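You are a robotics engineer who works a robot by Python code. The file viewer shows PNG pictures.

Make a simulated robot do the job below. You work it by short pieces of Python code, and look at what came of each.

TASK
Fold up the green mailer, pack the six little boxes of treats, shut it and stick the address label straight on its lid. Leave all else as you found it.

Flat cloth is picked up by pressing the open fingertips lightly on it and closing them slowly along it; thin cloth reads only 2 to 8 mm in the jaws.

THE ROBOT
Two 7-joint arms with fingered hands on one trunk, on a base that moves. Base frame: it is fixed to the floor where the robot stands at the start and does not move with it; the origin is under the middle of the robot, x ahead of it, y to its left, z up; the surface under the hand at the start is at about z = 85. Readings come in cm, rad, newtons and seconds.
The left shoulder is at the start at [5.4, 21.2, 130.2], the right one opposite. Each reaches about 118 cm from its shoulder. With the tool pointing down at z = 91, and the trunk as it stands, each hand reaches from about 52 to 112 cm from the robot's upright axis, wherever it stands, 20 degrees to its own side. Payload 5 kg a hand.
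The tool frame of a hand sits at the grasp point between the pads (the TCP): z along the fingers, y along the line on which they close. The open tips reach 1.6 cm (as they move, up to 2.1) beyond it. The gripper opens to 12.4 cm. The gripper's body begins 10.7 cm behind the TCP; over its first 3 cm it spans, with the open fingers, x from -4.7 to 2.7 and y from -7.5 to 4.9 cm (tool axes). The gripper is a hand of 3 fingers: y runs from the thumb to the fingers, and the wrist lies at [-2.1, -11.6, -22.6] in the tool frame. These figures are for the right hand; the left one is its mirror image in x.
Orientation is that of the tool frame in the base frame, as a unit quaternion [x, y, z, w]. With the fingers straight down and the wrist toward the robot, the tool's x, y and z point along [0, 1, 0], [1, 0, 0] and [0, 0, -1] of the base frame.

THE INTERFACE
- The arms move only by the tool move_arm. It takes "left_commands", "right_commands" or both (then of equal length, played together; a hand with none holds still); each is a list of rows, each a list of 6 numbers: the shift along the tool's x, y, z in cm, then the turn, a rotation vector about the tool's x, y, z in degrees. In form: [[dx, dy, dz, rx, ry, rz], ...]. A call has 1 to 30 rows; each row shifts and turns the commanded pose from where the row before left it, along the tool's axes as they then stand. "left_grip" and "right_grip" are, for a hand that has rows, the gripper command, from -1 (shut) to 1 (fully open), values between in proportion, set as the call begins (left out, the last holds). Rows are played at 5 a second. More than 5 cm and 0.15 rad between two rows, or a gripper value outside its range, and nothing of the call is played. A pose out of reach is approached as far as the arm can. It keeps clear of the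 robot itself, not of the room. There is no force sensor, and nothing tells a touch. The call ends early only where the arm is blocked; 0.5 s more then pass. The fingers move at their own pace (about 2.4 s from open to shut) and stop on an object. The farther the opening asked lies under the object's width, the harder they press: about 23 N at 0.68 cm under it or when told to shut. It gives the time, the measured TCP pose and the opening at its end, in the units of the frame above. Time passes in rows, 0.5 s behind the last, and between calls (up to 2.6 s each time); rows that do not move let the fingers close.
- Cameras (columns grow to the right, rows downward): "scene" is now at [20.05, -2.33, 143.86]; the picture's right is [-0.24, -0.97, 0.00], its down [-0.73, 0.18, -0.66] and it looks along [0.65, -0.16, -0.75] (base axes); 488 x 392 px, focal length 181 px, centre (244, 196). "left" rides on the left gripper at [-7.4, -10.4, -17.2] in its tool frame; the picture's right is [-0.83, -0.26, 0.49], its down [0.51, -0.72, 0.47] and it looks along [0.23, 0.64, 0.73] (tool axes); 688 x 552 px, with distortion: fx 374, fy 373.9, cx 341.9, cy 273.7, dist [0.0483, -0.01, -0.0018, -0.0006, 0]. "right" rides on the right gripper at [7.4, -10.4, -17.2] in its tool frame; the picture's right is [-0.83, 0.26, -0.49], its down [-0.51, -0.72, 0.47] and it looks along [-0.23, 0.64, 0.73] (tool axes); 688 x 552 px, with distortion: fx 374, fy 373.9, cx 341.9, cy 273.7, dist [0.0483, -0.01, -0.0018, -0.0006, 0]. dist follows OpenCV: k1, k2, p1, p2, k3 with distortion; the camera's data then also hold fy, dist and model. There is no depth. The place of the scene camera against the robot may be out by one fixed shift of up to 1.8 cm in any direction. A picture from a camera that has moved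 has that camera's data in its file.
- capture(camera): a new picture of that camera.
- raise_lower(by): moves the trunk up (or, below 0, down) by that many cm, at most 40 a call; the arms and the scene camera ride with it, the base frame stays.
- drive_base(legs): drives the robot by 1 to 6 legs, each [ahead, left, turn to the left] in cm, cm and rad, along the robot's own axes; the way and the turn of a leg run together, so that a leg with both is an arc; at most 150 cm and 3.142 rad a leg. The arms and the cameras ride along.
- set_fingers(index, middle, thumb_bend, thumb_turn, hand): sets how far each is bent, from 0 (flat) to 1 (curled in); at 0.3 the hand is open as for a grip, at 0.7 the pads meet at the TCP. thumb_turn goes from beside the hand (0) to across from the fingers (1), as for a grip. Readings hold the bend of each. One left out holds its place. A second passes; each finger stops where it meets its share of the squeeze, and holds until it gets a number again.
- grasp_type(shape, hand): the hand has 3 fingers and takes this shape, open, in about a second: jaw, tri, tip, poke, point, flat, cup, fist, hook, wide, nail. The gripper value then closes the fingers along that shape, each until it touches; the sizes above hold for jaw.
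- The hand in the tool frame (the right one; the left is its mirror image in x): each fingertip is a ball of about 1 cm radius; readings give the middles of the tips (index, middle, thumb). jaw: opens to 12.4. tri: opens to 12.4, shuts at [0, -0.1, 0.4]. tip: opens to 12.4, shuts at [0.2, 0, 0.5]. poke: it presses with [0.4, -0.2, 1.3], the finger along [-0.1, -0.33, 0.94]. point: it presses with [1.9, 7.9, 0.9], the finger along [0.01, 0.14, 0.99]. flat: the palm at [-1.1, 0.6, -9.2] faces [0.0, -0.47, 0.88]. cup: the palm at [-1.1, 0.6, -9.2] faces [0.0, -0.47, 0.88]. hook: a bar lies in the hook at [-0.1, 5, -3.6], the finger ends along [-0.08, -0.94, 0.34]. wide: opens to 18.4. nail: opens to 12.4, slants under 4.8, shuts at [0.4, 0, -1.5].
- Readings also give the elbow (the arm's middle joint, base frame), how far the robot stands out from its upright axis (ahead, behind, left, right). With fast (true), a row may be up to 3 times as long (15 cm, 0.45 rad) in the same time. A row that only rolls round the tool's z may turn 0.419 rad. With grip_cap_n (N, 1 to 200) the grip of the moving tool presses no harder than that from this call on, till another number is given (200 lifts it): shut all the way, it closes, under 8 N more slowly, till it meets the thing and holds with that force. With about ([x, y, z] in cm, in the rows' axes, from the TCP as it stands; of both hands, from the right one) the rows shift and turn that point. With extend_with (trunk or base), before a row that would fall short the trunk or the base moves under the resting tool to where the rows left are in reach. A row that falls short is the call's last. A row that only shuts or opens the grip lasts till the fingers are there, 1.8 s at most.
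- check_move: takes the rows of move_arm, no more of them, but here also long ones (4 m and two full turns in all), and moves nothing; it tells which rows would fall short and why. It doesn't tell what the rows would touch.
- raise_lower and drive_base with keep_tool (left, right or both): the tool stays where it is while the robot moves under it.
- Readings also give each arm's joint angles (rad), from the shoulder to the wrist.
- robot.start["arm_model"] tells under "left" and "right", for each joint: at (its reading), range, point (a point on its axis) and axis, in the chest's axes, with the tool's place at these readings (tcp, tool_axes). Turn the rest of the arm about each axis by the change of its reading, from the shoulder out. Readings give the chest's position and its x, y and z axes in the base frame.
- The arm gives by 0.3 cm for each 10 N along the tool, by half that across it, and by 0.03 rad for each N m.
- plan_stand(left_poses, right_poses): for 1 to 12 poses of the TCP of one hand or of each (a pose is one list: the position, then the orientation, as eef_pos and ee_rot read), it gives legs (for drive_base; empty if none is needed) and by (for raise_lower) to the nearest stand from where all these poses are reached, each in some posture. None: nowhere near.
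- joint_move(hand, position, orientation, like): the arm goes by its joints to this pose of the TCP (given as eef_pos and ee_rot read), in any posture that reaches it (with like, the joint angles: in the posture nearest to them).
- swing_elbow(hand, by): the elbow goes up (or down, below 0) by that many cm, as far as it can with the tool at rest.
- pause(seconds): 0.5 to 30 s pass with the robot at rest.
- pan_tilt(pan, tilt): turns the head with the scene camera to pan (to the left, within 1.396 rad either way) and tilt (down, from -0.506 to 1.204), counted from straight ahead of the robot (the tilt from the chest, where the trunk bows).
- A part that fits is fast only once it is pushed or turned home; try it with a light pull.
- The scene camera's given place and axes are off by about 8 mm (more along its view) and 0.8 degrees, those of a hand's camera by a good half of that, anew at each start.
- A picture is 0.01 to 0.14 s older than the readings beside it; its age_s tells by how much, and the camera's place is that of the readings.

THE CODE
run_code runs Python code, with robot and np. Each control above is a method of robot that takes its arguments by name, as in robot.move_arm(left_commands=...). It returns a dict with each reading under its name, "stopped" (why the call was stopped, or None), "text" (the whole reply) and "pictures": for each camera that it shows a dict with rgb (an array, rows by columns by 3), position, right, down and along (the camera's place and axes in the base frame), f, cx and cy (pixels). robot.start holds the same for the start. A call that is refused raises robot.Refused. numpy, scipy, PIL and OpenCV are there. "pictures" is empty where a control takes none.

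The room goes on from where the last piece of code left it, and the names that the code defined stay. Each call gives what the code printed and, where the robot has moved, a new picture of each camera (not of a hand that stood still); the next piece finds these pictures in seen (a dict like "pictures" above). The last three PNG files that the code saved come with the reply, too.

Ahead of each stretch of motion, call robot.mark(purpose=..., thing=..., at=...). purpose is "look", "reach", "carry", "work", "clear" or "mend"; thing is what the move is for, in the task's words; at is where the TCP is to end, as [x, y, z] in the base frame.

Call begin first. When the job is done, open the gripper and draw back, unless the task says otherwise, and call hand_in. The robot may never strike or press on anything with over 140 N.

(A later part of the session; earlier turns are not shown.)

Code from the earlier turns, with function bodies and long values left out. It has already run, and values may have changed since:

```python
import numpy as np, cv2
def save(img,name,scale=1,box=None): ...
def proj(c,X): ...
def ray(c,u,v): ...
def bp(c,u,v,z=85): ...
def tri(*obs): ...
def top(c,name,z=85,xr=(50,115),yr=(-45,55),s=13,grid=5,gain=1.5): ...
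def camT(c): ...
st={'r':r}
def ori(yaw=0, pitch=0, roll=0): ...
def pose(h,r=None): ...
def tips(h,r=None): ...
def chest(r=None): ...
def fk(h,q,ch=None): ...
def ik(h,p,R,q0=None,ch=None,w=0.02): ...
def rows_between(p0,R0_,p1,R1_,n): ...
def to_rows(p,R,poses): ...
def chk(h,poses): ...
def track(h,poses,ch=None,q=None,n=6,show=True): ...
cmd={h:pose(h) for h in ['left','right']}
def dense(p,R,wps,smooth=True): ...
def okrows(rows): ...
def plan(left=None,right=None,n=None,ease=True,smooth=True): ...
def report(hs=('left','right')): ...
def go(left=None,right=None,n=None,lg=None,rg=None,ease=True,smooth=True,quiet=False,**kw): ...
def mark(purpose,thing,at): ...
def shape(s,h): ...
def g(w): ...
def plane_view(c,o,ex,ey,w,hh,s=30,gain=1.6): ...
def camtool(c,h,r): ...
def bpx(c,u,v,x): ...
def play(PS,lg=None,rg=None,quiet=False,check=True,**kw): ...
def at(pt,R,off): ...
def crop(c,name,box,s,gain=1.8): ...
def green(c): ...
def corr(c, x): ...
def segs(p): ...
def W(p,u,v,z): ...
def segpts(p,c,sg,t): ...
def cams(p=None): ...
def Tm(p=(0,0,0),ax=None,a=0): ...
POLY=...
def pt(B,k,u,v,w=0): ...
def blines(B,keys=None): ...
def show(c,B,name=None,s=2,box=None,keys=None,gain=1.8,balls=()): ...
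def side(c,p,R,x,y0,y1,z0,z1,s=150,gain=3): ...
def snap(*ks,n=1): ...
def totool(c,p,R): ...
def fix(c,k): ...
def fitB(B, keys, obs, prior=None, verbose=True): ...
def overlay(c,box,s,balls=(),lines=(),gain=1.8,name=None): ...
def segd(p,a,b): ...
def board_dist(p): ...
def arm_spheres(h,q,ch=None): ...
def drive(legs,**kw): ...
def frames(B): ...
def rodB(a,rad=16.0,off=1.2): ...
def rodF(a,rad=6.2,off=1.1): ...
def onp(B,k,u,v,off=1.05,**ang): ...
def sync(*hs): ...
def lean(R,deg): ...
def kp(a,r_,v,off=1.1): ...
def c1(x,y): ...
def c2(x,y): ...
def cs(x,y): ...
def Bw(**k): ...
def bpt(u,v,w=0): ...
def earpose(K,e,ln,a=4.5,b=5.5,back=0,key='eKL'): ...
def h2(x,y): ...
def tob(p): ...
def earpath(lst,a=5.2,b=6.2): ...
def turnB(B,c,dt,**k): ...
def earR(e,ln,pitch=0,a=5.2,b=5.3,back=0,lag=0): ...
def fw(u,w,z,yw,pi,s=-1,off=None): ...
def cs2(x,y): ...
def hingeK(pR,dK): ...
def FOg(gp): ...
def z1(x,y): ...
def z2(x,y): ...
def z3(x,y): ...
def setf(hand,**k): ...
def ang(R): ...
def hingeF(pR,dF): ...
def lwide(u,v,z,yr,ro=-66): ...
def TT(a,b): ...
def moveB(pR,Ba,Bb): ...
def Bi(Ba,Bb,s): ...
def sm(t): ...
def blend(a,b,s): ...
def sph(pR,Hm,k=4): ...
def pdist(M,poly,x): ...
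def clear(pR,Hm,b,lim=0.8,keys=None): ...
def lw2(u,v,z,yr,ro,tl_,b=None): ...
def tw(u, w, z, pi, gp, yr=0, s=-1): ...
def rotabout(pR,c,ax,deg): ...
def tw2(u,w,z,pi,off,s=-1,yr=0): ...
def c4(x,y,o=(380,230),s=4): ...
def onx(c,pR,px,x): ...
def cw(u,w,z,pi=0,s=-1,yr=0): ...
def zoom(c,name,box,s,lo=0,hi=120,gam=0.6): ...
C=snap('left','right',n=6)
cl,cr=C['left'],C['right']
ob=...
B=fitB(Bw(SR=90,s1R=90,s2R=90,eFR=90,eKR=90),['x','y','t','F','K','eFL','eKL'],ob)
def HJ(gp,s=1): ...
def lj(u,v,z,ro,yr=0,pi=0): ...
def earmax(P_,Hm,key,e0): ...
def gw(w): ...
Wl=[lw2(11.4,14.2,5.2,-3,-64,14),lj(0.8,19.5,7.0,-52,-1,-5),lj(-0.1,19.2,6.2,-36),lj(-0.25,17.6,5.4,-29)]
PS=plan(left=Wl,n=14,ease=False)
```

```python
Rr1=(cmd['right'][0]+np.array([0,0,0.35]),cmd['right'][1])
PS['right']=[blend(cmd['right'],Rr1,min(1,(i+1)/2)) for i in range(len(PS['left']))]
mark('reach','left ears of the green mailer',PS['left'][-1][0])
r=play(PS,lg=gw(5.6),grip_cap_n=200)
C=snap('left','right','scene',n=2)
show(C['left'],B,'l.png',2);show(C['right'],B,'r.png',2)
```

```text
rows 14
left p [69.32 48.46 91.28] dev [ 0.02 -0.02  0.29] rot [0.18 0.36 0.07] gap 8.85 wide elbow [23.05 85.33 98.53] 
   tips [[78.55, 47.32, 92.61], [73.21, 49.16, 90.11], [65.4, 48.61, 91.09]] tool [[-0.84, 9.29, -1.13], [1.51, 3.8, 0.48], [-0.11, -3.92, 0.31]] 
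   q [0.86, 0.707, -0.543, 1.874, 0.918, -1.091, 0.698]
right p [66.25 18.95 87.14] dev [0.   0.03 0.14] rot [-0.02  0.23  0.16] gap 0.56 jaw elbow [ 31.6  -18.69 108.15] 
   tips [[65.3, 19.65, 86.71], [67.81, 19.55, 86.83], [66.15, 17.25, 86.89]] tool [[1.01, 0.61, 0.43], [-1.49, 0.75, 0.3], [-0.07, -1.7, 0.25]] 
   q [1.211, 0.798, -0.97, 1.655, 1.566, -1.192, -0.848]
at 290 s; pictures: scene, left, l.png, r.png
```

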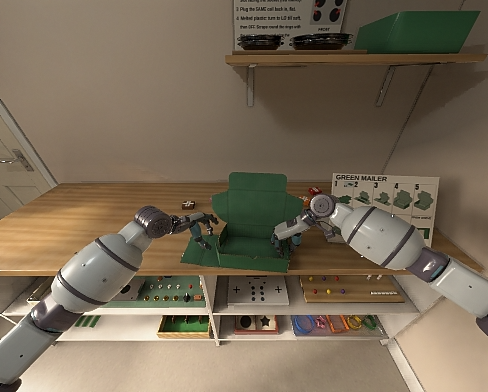

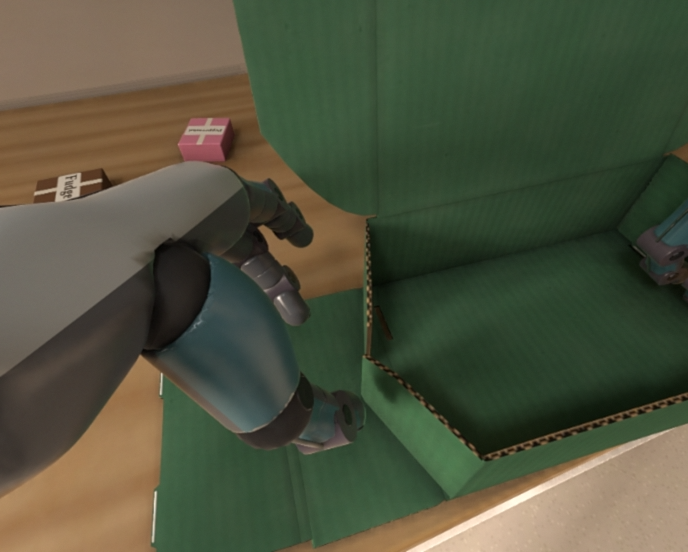

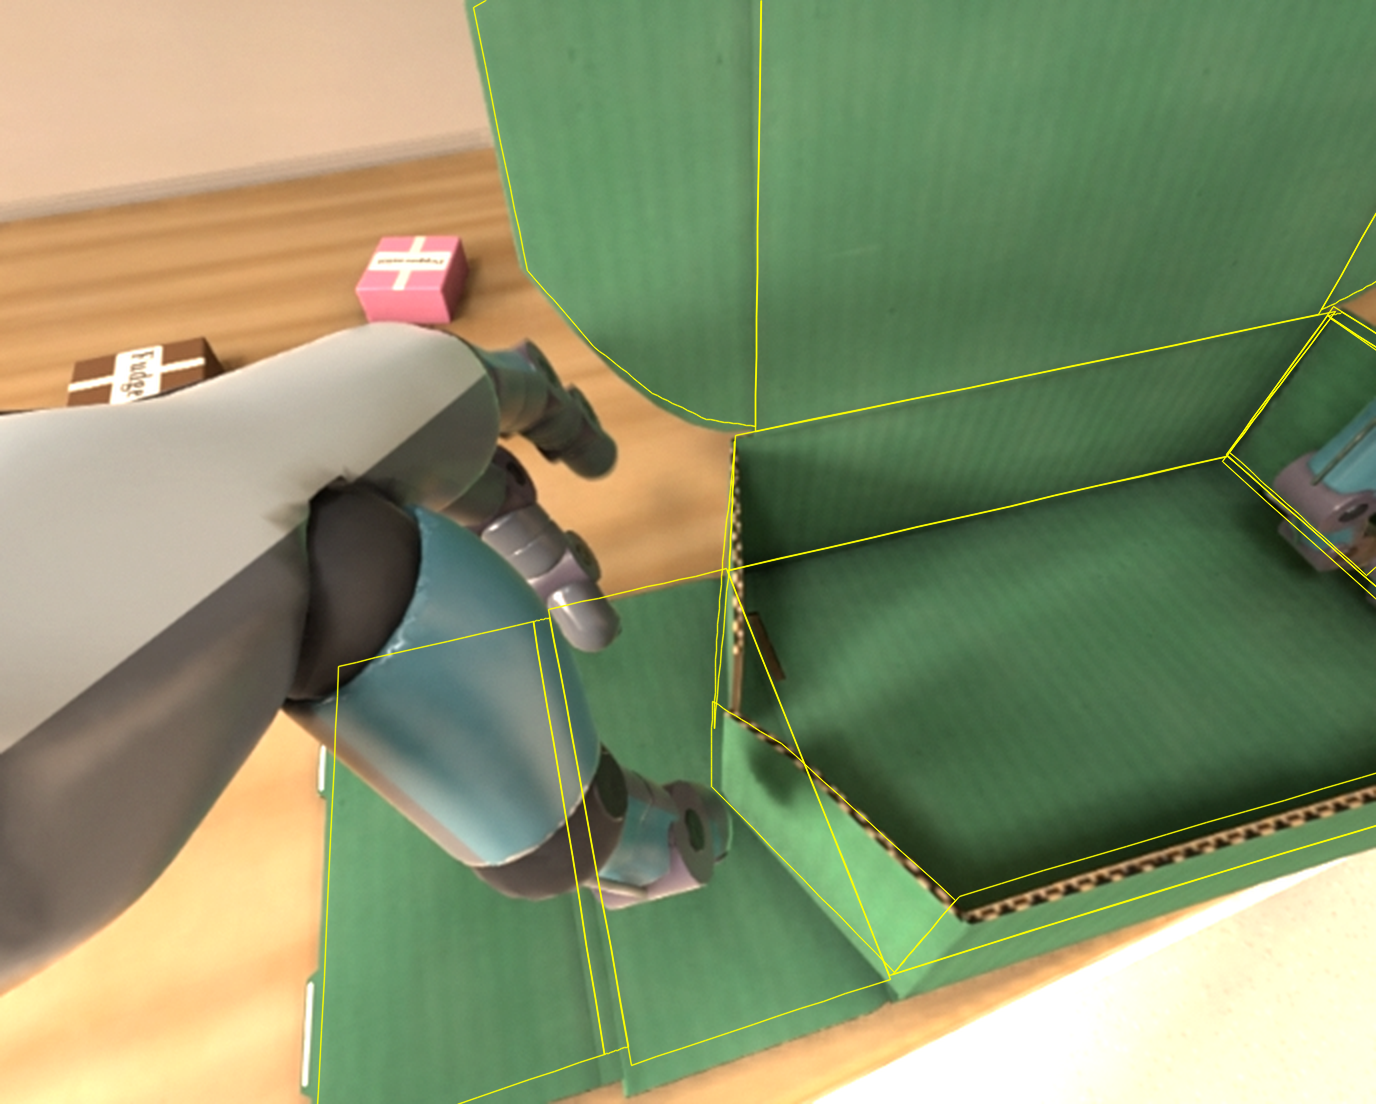

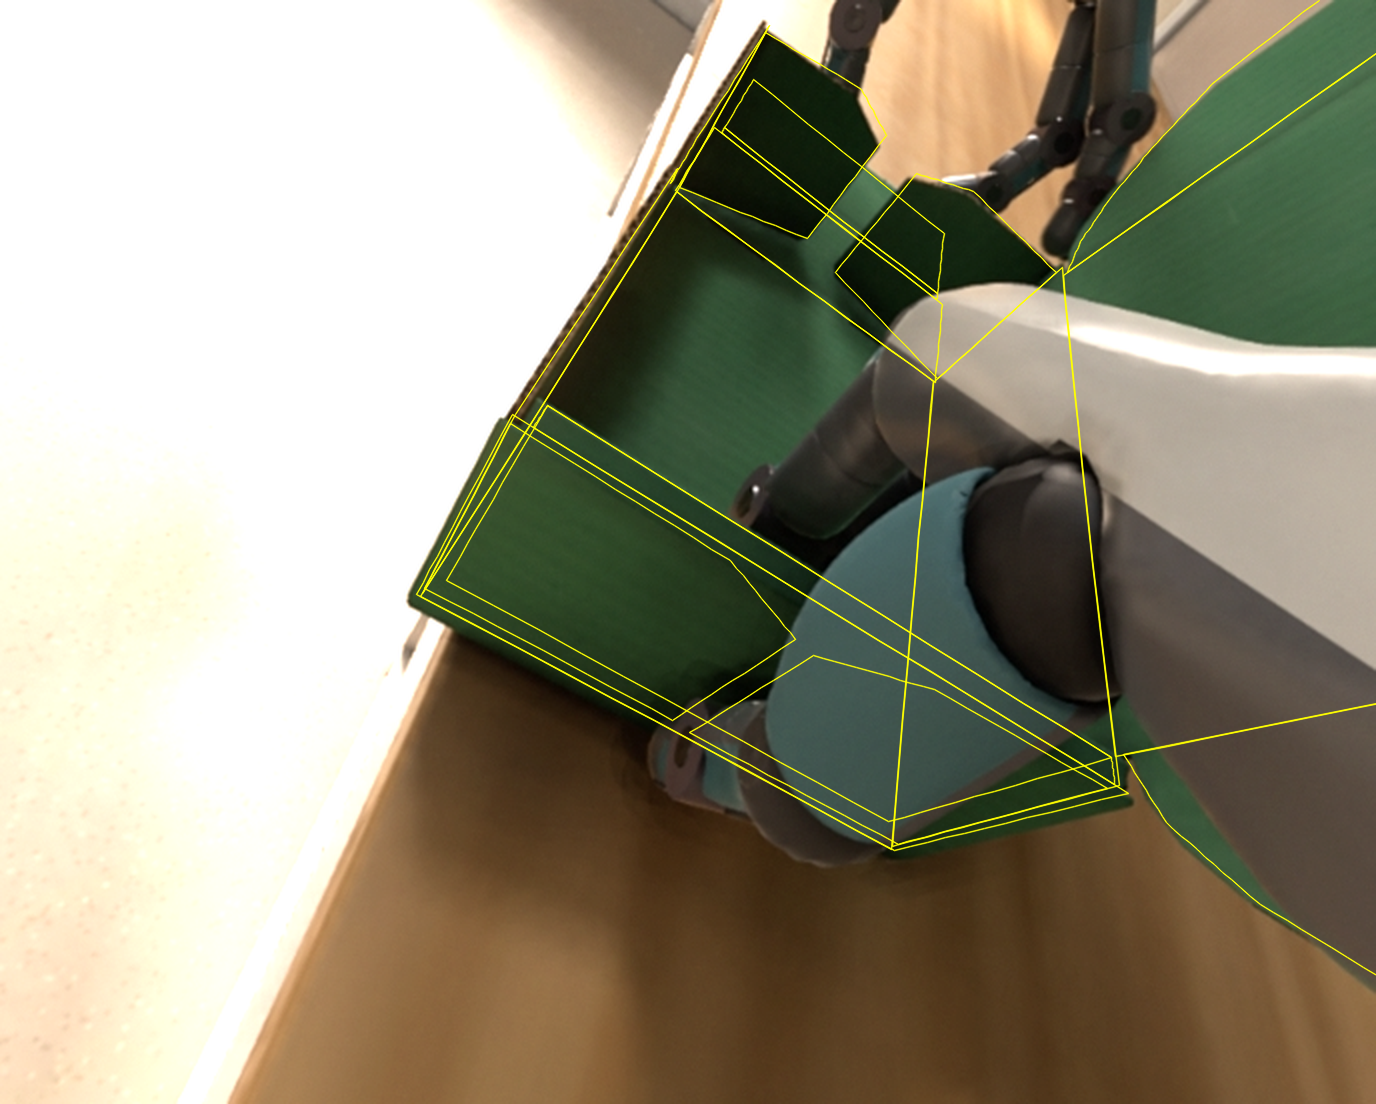

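```python
print(st['r']['left_bend'])
setf('left',index=st['r']['left_bend'][1])
B['x']-=0.22
Wl=[lj(-0.25,12,5.2,-28),lj(-0.25,6.3,5.2,-28)]
mark('work','left ears of the green mailer',Wl[-1][0])
go(left=Wl,n=8)
print([tob(t).round(2) for t in tips('left')])
C=snap('left','right','scene',n=2)
Bq=Bw(eFL=160,eKL=160)
show(C['left'],Bq,'l.png',2);show(C['right'],Bq,'r.png',2);show(C['scene'],Bq,'s.png',8,(180,190,320,290))
```

```text
[0.2, 0.52, 0.49, 1.0]
left None [0.52, 0.52, 0.51, 1.0] [[-0.77, 3.78, 0.51], [1.57, 3.81, 0.47], [-0.11, -3.92, 0.31]]
rows 8
left p [67.87 37.14 91.12] dev [-0.05 -0.1   0.32] rot [-0.01 -0.05  0.05] gap 6.22 fingers elbow [26.33 78.29 95.31] 
   tips [[71.53, 35.84, 91.03], [71.66, 37.94, 89.96], [63.94, 37.3, 90.89]] tool [[-0.77, 3.78, 0.51], [1.59, 3.69, 0.47], [-0.11, -3.92, 0.31]] 
   q [0.895, 0.539, -0.642, 1.922, 0.696, -1.185, 0.848]
[array([3.49, 5.49, 5.83]), array([3.4 , 7.6 , 4.76]), array([-4.21,  6.17,  5.69])]
at 295 s; pictures: scene, left, l.png, r.png, s.png
```

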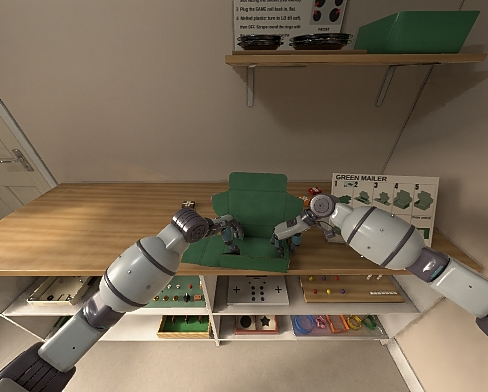

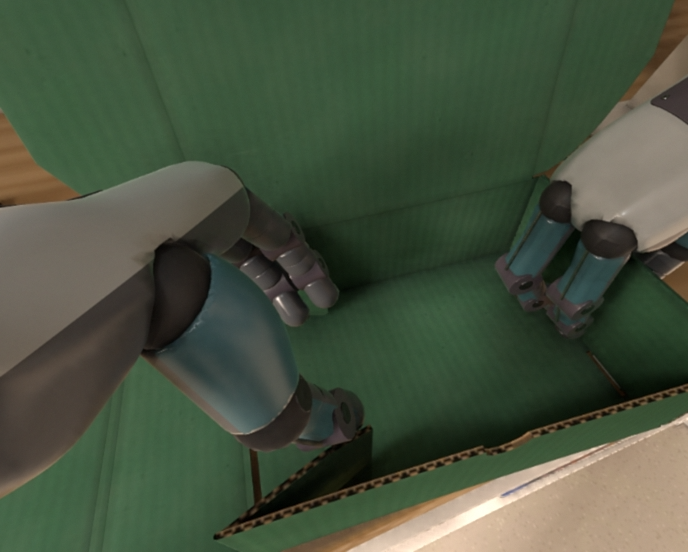

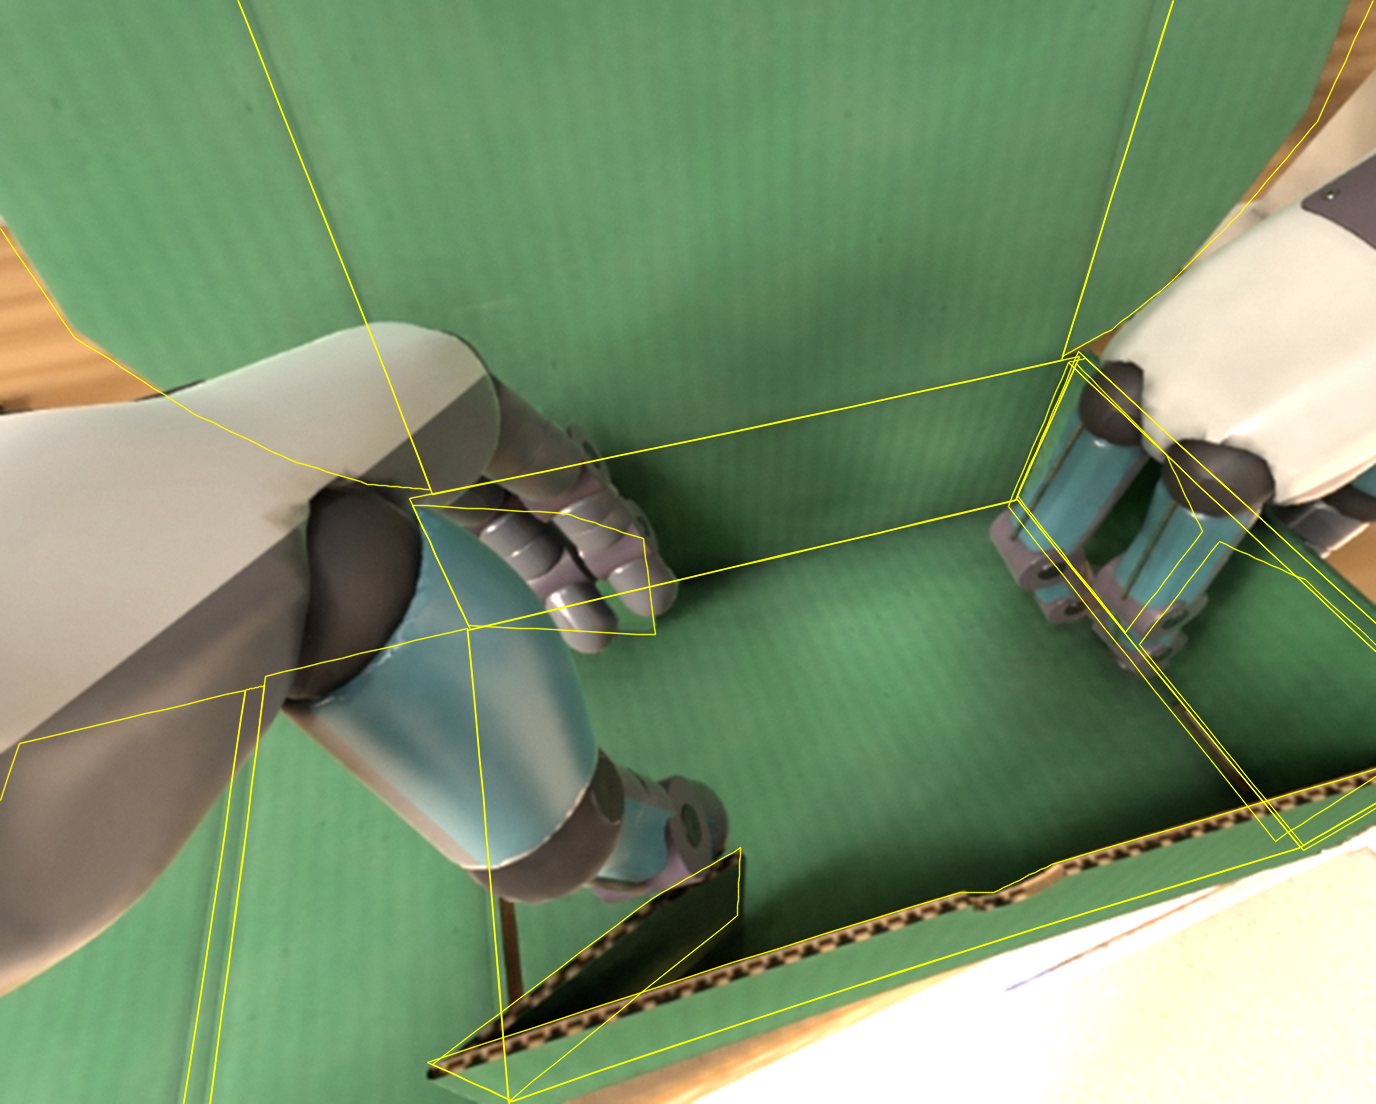

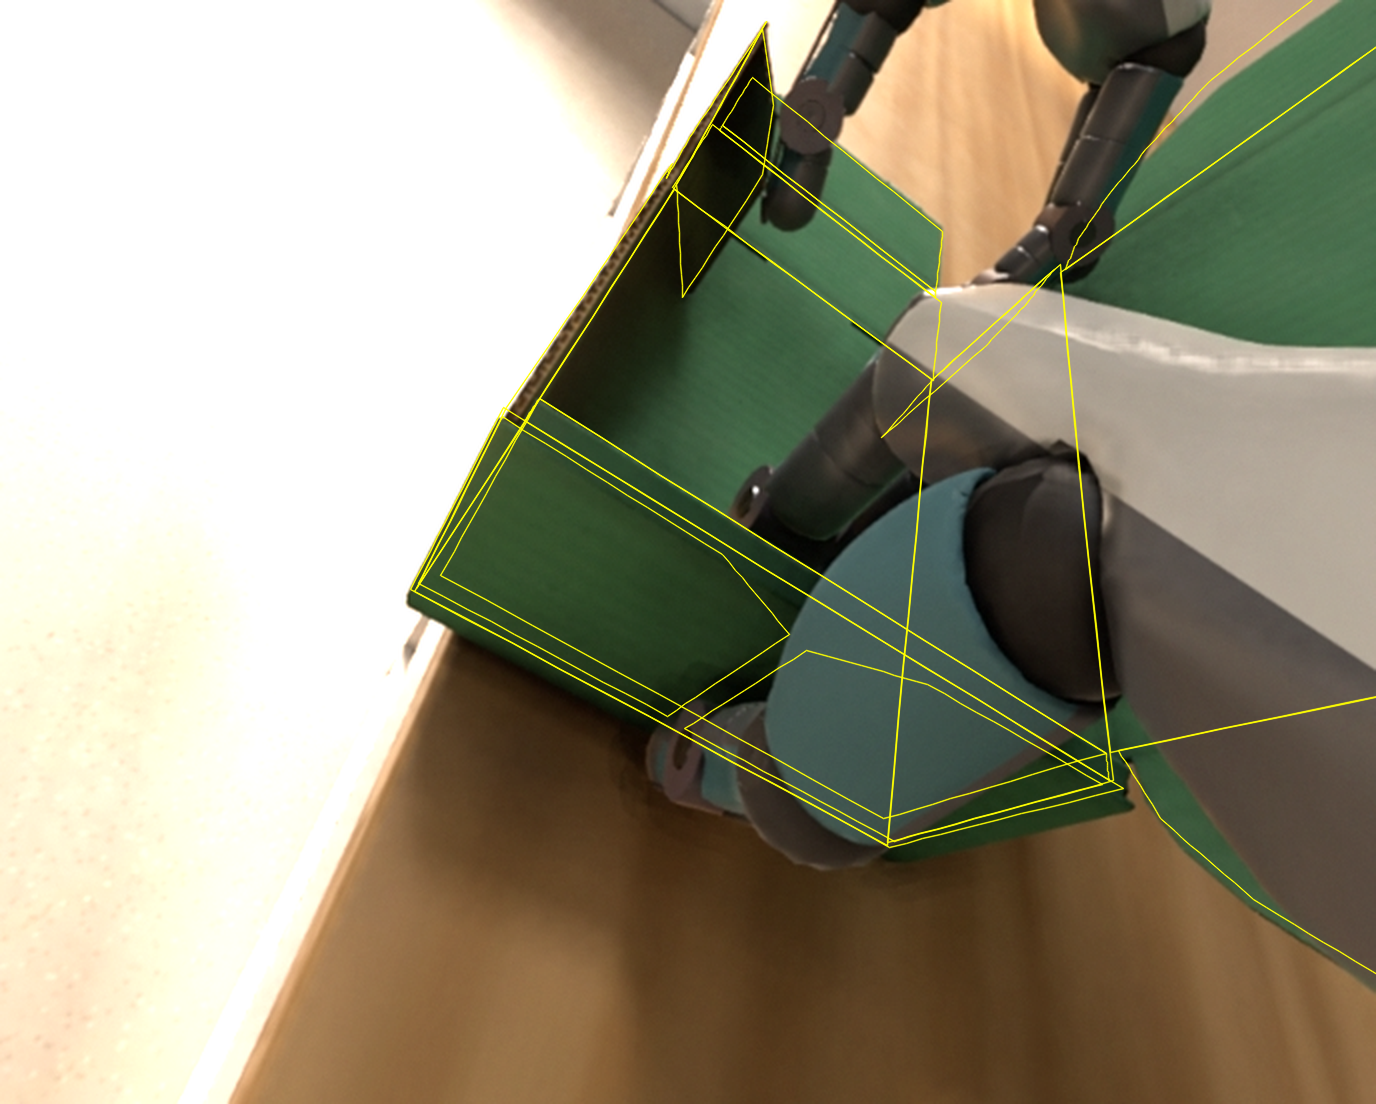

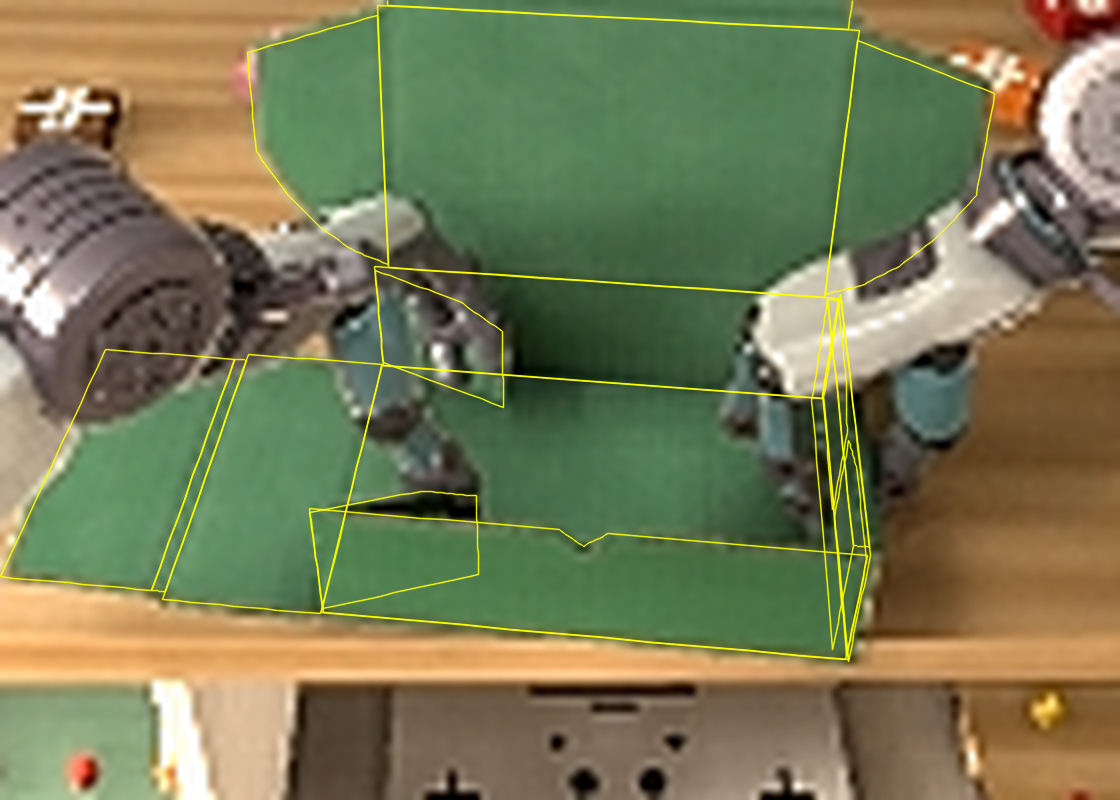

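```python
Wl=[lj(-0.25,12,6.0,-28),lj(-1.5,19,9,-30,-6,4)]
mark('clear','left ears of the green mailer',Wl[-1][0])
go(left=Wl,n=7)
C=snap('left','right','scene',n=2)
Bq=Bw(eFL=90,eKL=90)
show(C['left'],Bq,'l.png',2);show(C['right'],Bq,'r.png',2)
```

```text
rows 7
left p [68.02 50.03 94.94] dev [0.04 0.02 0.35] rot [0.08 0.03 0.11] gap 6.14 fingers elbow [ 21.74  87.52 100.06] 
   tips [[71.47, 48.49, 95.08], [71.96, 50.48, 93.96], [64.13, 50.45, 94.49]] tool [[-0.76, 3.67, 0.53], [1.57, 3.74, 0.49], [-0.11, -3.92, 0.31]] 
   q [0.846, 0.766, -0.496, 1.925, 1.026, -1.056, 0.611]
at 297 s; pictures: scene, left, l.png, r.png
```

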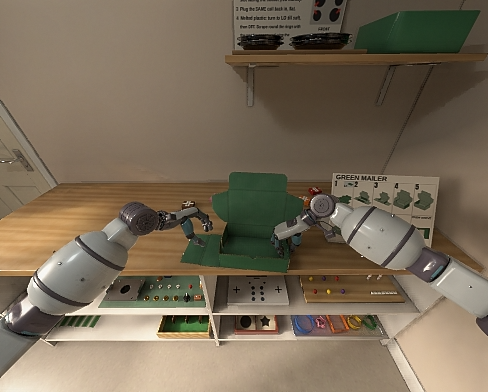

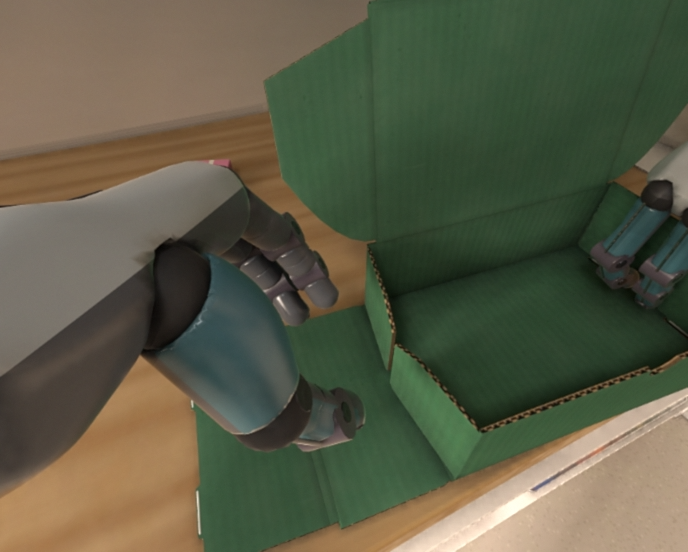

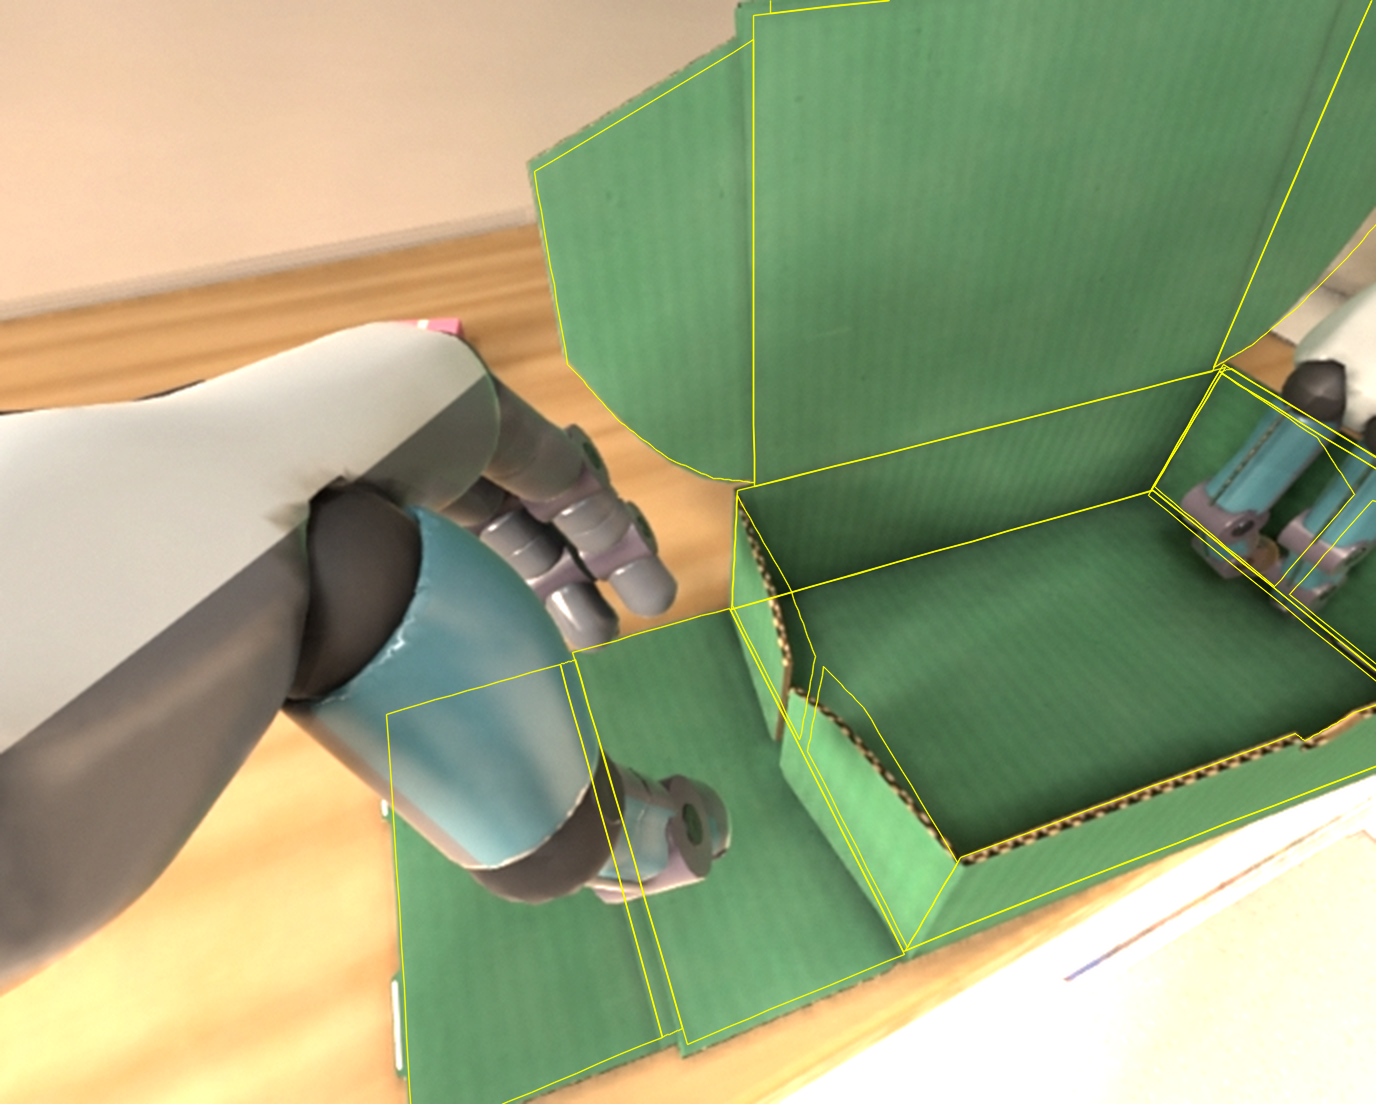

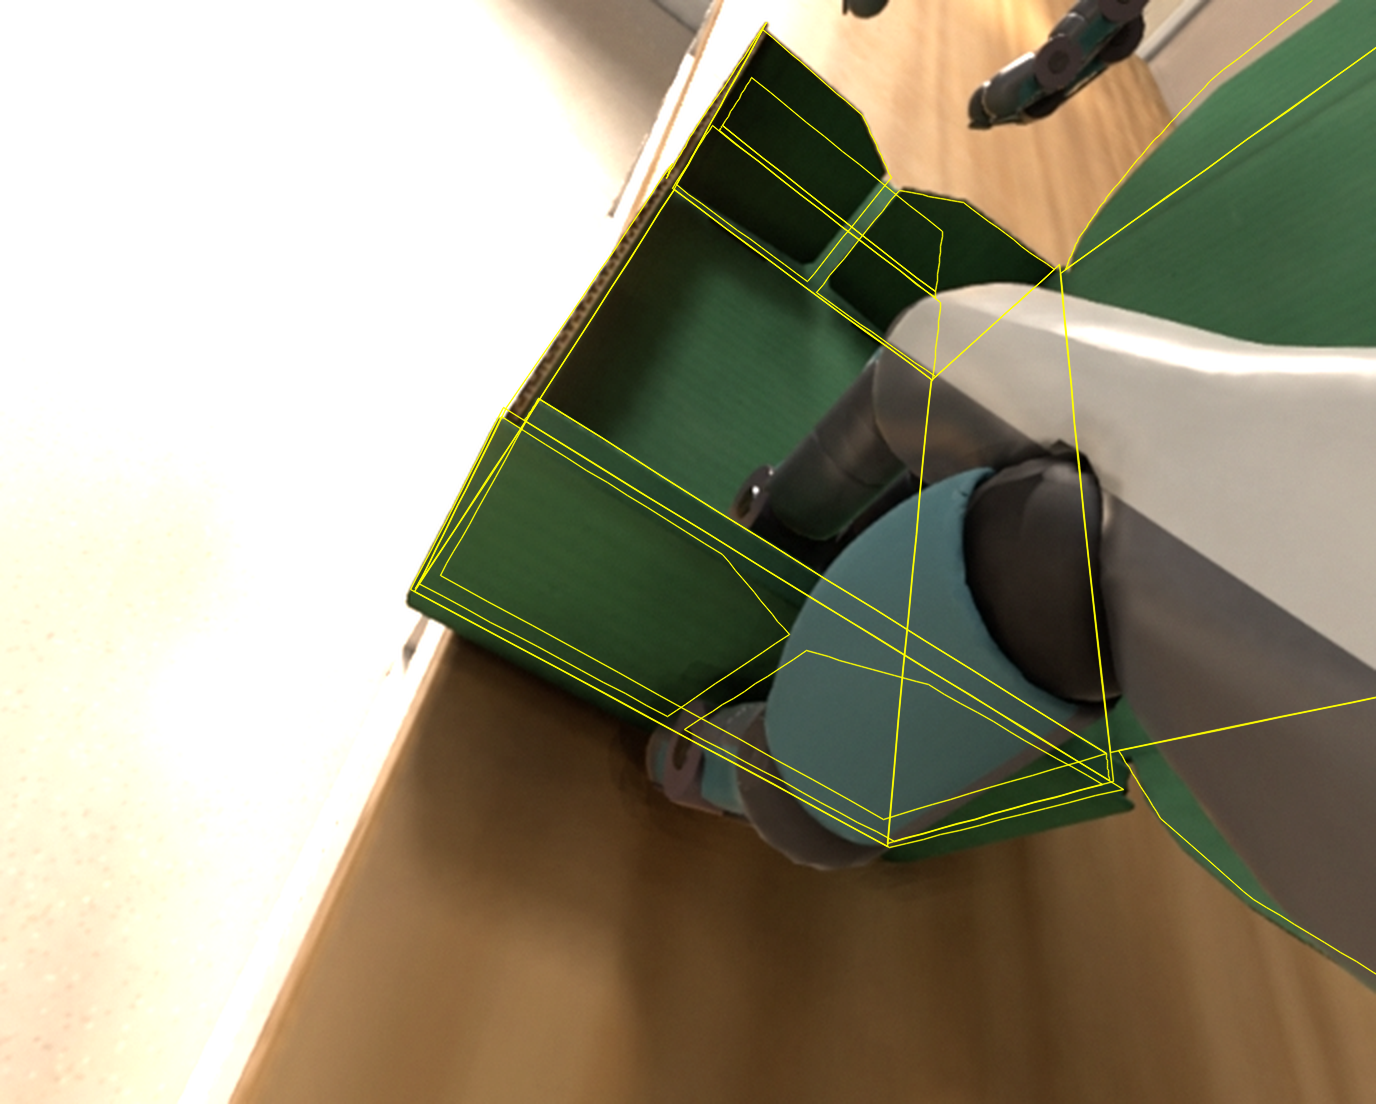

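```python
cl=C['left']
ob=[(cl,'F',-7.84,12.5,*h2(962,863)),(cl,'base',-8.1,12.6,*h2(908,957)),(cl,'SL',-8.2,7.9,*h2(683,1055)),(cl,'SL',8.2,7.9,*h2(572,652)),(cl,'base',8.1,12.6,*h2(731,610)),(cl,'Lid',0,11.75,*h2(750,482)),(cl,'Lid',0,-11.75,*h2(1215,365)),(cl,'base',8.1,-11.9,*h2(1152,490)),
(cl,'eFL',-6.3,7.75,*h2(793,690)),(cl,'eFL',-0.3,7.75,*h2(783,765)),(cl,'eKL',6.3,7.75,*h2(787,662)),(cl,'eKL',0.3,7.75,*h2(779,738)),(cl,'Lid',15.85,11.75,*h2(738,6))]
B=fitB(Bw(eFL=81,eKL=83),['x','y','t','F','K','eFL','eKL','Lid'],ob)
def earmax(P_,Hm,key,e0):
    S_=sph(P_,Hm)
    for e in np.arange(e0,182,1.):
        M=frames(Bw(**{key:e,'F':90,'K':90}))[key]
        if min(pdist(M,POLY[key],x)-r_ for _,x,r_ in S_)>=0: return e
    return 182
P_=(np.array([67.87,37.14,91.12]),lj(0,0,0,-28)[1]); print('last',earmax(P_,HJ(5.65,-1),'eFL',120),earmax(P_,HJ(5.65,-1),'eKL',120))
for gp,u_ in [(7.8,-0.25),(8.2,-0.25),(8.6,-0.25)]:
    eF,eK=81,83
    for v_ in (10,8,6.6):
        P_=lj(u_,v_,5.5,-28); eF=earmax(P_,HJ(gp,-1),'eFL',eF); eK=earmax(P_,HJ(gp,-1),'eKL',eK)
        print(gp,v_,eF,eK,clear(P_,HJ(gp,-1),B,0.6,['Lid','fL','K','F']))
```

```text
{'x': 67.25, 'y': 30.77, 't': -6.27, 'F': 89.75, 'K': 88.4, 'eFL': 80.44, 'eKL': 82.27, 'Lid': -9.48} res [-0.1  0.5 -1.8  0.   1.8 -2.8  1.2  1.2  0.6  1.   1.7  0.8 -1.3  2.9 -2.2  3.4  0.3 -3.3 -0.8  1.2  0.3 -3.7 -0.3  3.3  0.2  3.8]
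last 120.0 120.0
7.8 10 81.0 155.0 {}
7.8 8 81.0 165.0 {}
7.8 6.6 81.0 168.0 {}
8.2 10 81.0 158.0 {}
8.2 8 81.0 167.0 {}
8.2 6.6 81.0 170.0 {}
8.6 10 81.0 161.0 {}
8.6 8 81.0 169.0 {'Lid:m2.00': 0.59, 'fL:m2.00': 0.59}
8.6 6.6 81.0 171.0 {'Lid:m2.00': 0.59}
at 297 s; pictures: none, as the robot has not moved
```

```python
def earmax(P_,Hm,key):
    S_=sph(P_,Hm)
    for e in np.arange(182,60,-0.5):
        M=frames(Bw(**{key:e,'F':89.7,'K':89.3}))[key]
        if min(pdist(M,POLY[key],x)-r_ for _,x,r_ in S_)<0: return e
P_=(np.array([67.87,37.14,91.12]),lj(0,0,0,-28)[1]); print('last',tob(P_[0]),earmax(P_,HJ(5.65,-1),'eFL'),earmax(P_,HJ(5.65,-1),'eKL'))
for gp,u_ in [(8.0,-0.15),(8.4,-0.15),(8.8,-0.15)]:
    P_=lj(u_,6.4,5.5,-28); print(gp,earmax(P_,HJ(gp,-1),'eFL'),earmax(P_,HJ(gp,-1),'eKL'),clear(P_,HJ(gp,-1),B,0.6,['Lid','fL','K','F']))
```

```text
last [-0.08  6.4   5.92] 159.5 160.5
8.0 166.0 168.5 {}
8.4 167.5 170.0 {'Lid:m2.00': 0.54}
8.8 168.5 171.5 {'Lid:m2.00': 0.44, 'K:m1.75': 0.49}
at 297 s; pictures: none, as the robot has not moved
```

```python
gp=9.6;u_=-0.45
P_=lj(u_,6.4,5.5,-28); print(gp,earmax(P_,HJ(gp,-1),'eFL'),earmax(P_,HJ(gp,-1),'eKL'),clear(P_,HJ(gp,-1),B,0.6,['Lid','fL','K','F']))
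mark('work','left ears of the green mailer',P_[0])
go(left=[lj(u_,16.5,5.6,-29),lj(u_,11,5.2,-28),lj(u_,6.4,5.2,-28)],n=11,lg=gw(gp))
print([tob(t).round(2) for t in tips('left')])
C1=snap('left','right',n=1)
mark('clear','left ears of the green mailer',lj(-2,19,9,-30,-6,4)[0])
go(left=[lj(u_,12,6.0,-28),lj(-2,19,9,-30,-6,4)],n=7)
C=snap('left','right','scene',n=2)
Bq=Bw(eFL=88,eKL=88)
show(C1['left'],Bw(eFL=172,eKL=172),'l0.png',2);show(C['left'],Bq,'l.png',2);show(C['right'],Bq,'r.png',2)
```

```text
9.6 174.5 172.0 {'Lid:m2.00': 0.54, 'K:m1.75': 0.54, 'F:t1.00': 0.41}
rows 11
left p [67.66 37.48 91.19] dev [0.14 0.1  0.39] rot [-0.25  0.01  0.4 ] gap 9.64 wide elbow [26.02 78.95 95.47] 
   tips [[73.38, 35.94, 91.22], [73.3, 37.99, 89.88], [62.22, 37.85, 90.7]] tool [[-0.85, 5.84, 0.42], [1.57, 5.56, 0.64], [0.06, -5.45, 0.52]] 
   q [0.892, 0.553, -0.641, 1.929, 0.709, -1.176, 0.853]
[array([5.52, 5.81, 6.02]), array([5.23, 7.84, 4.68]), array([-5.77,  6.49,  5.5 ])]
rows 7
left p [67.41 50.21 94.81] dev [0.06 0.12 0.22] rot [0.14 0.16 0.01] gap 9.52 wide elbow [ 21.16  88.31 100.26] 
   tips [[72.7, 48.31, 95.16], [73.3, 50.24, 93.86], [61.69, 51.0, 94.1]] tool [[-0.82, 5.55, 0.44], [1.57, 5.72, 0.57], [-0.03, -5.8, 0.45]] 
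   q [0.843, 0.78, -0.501, 1.934, 1.037, -1.047, 0.609]
at 302 s; pictures: scene, left, l0.png, l.png, r.png
```

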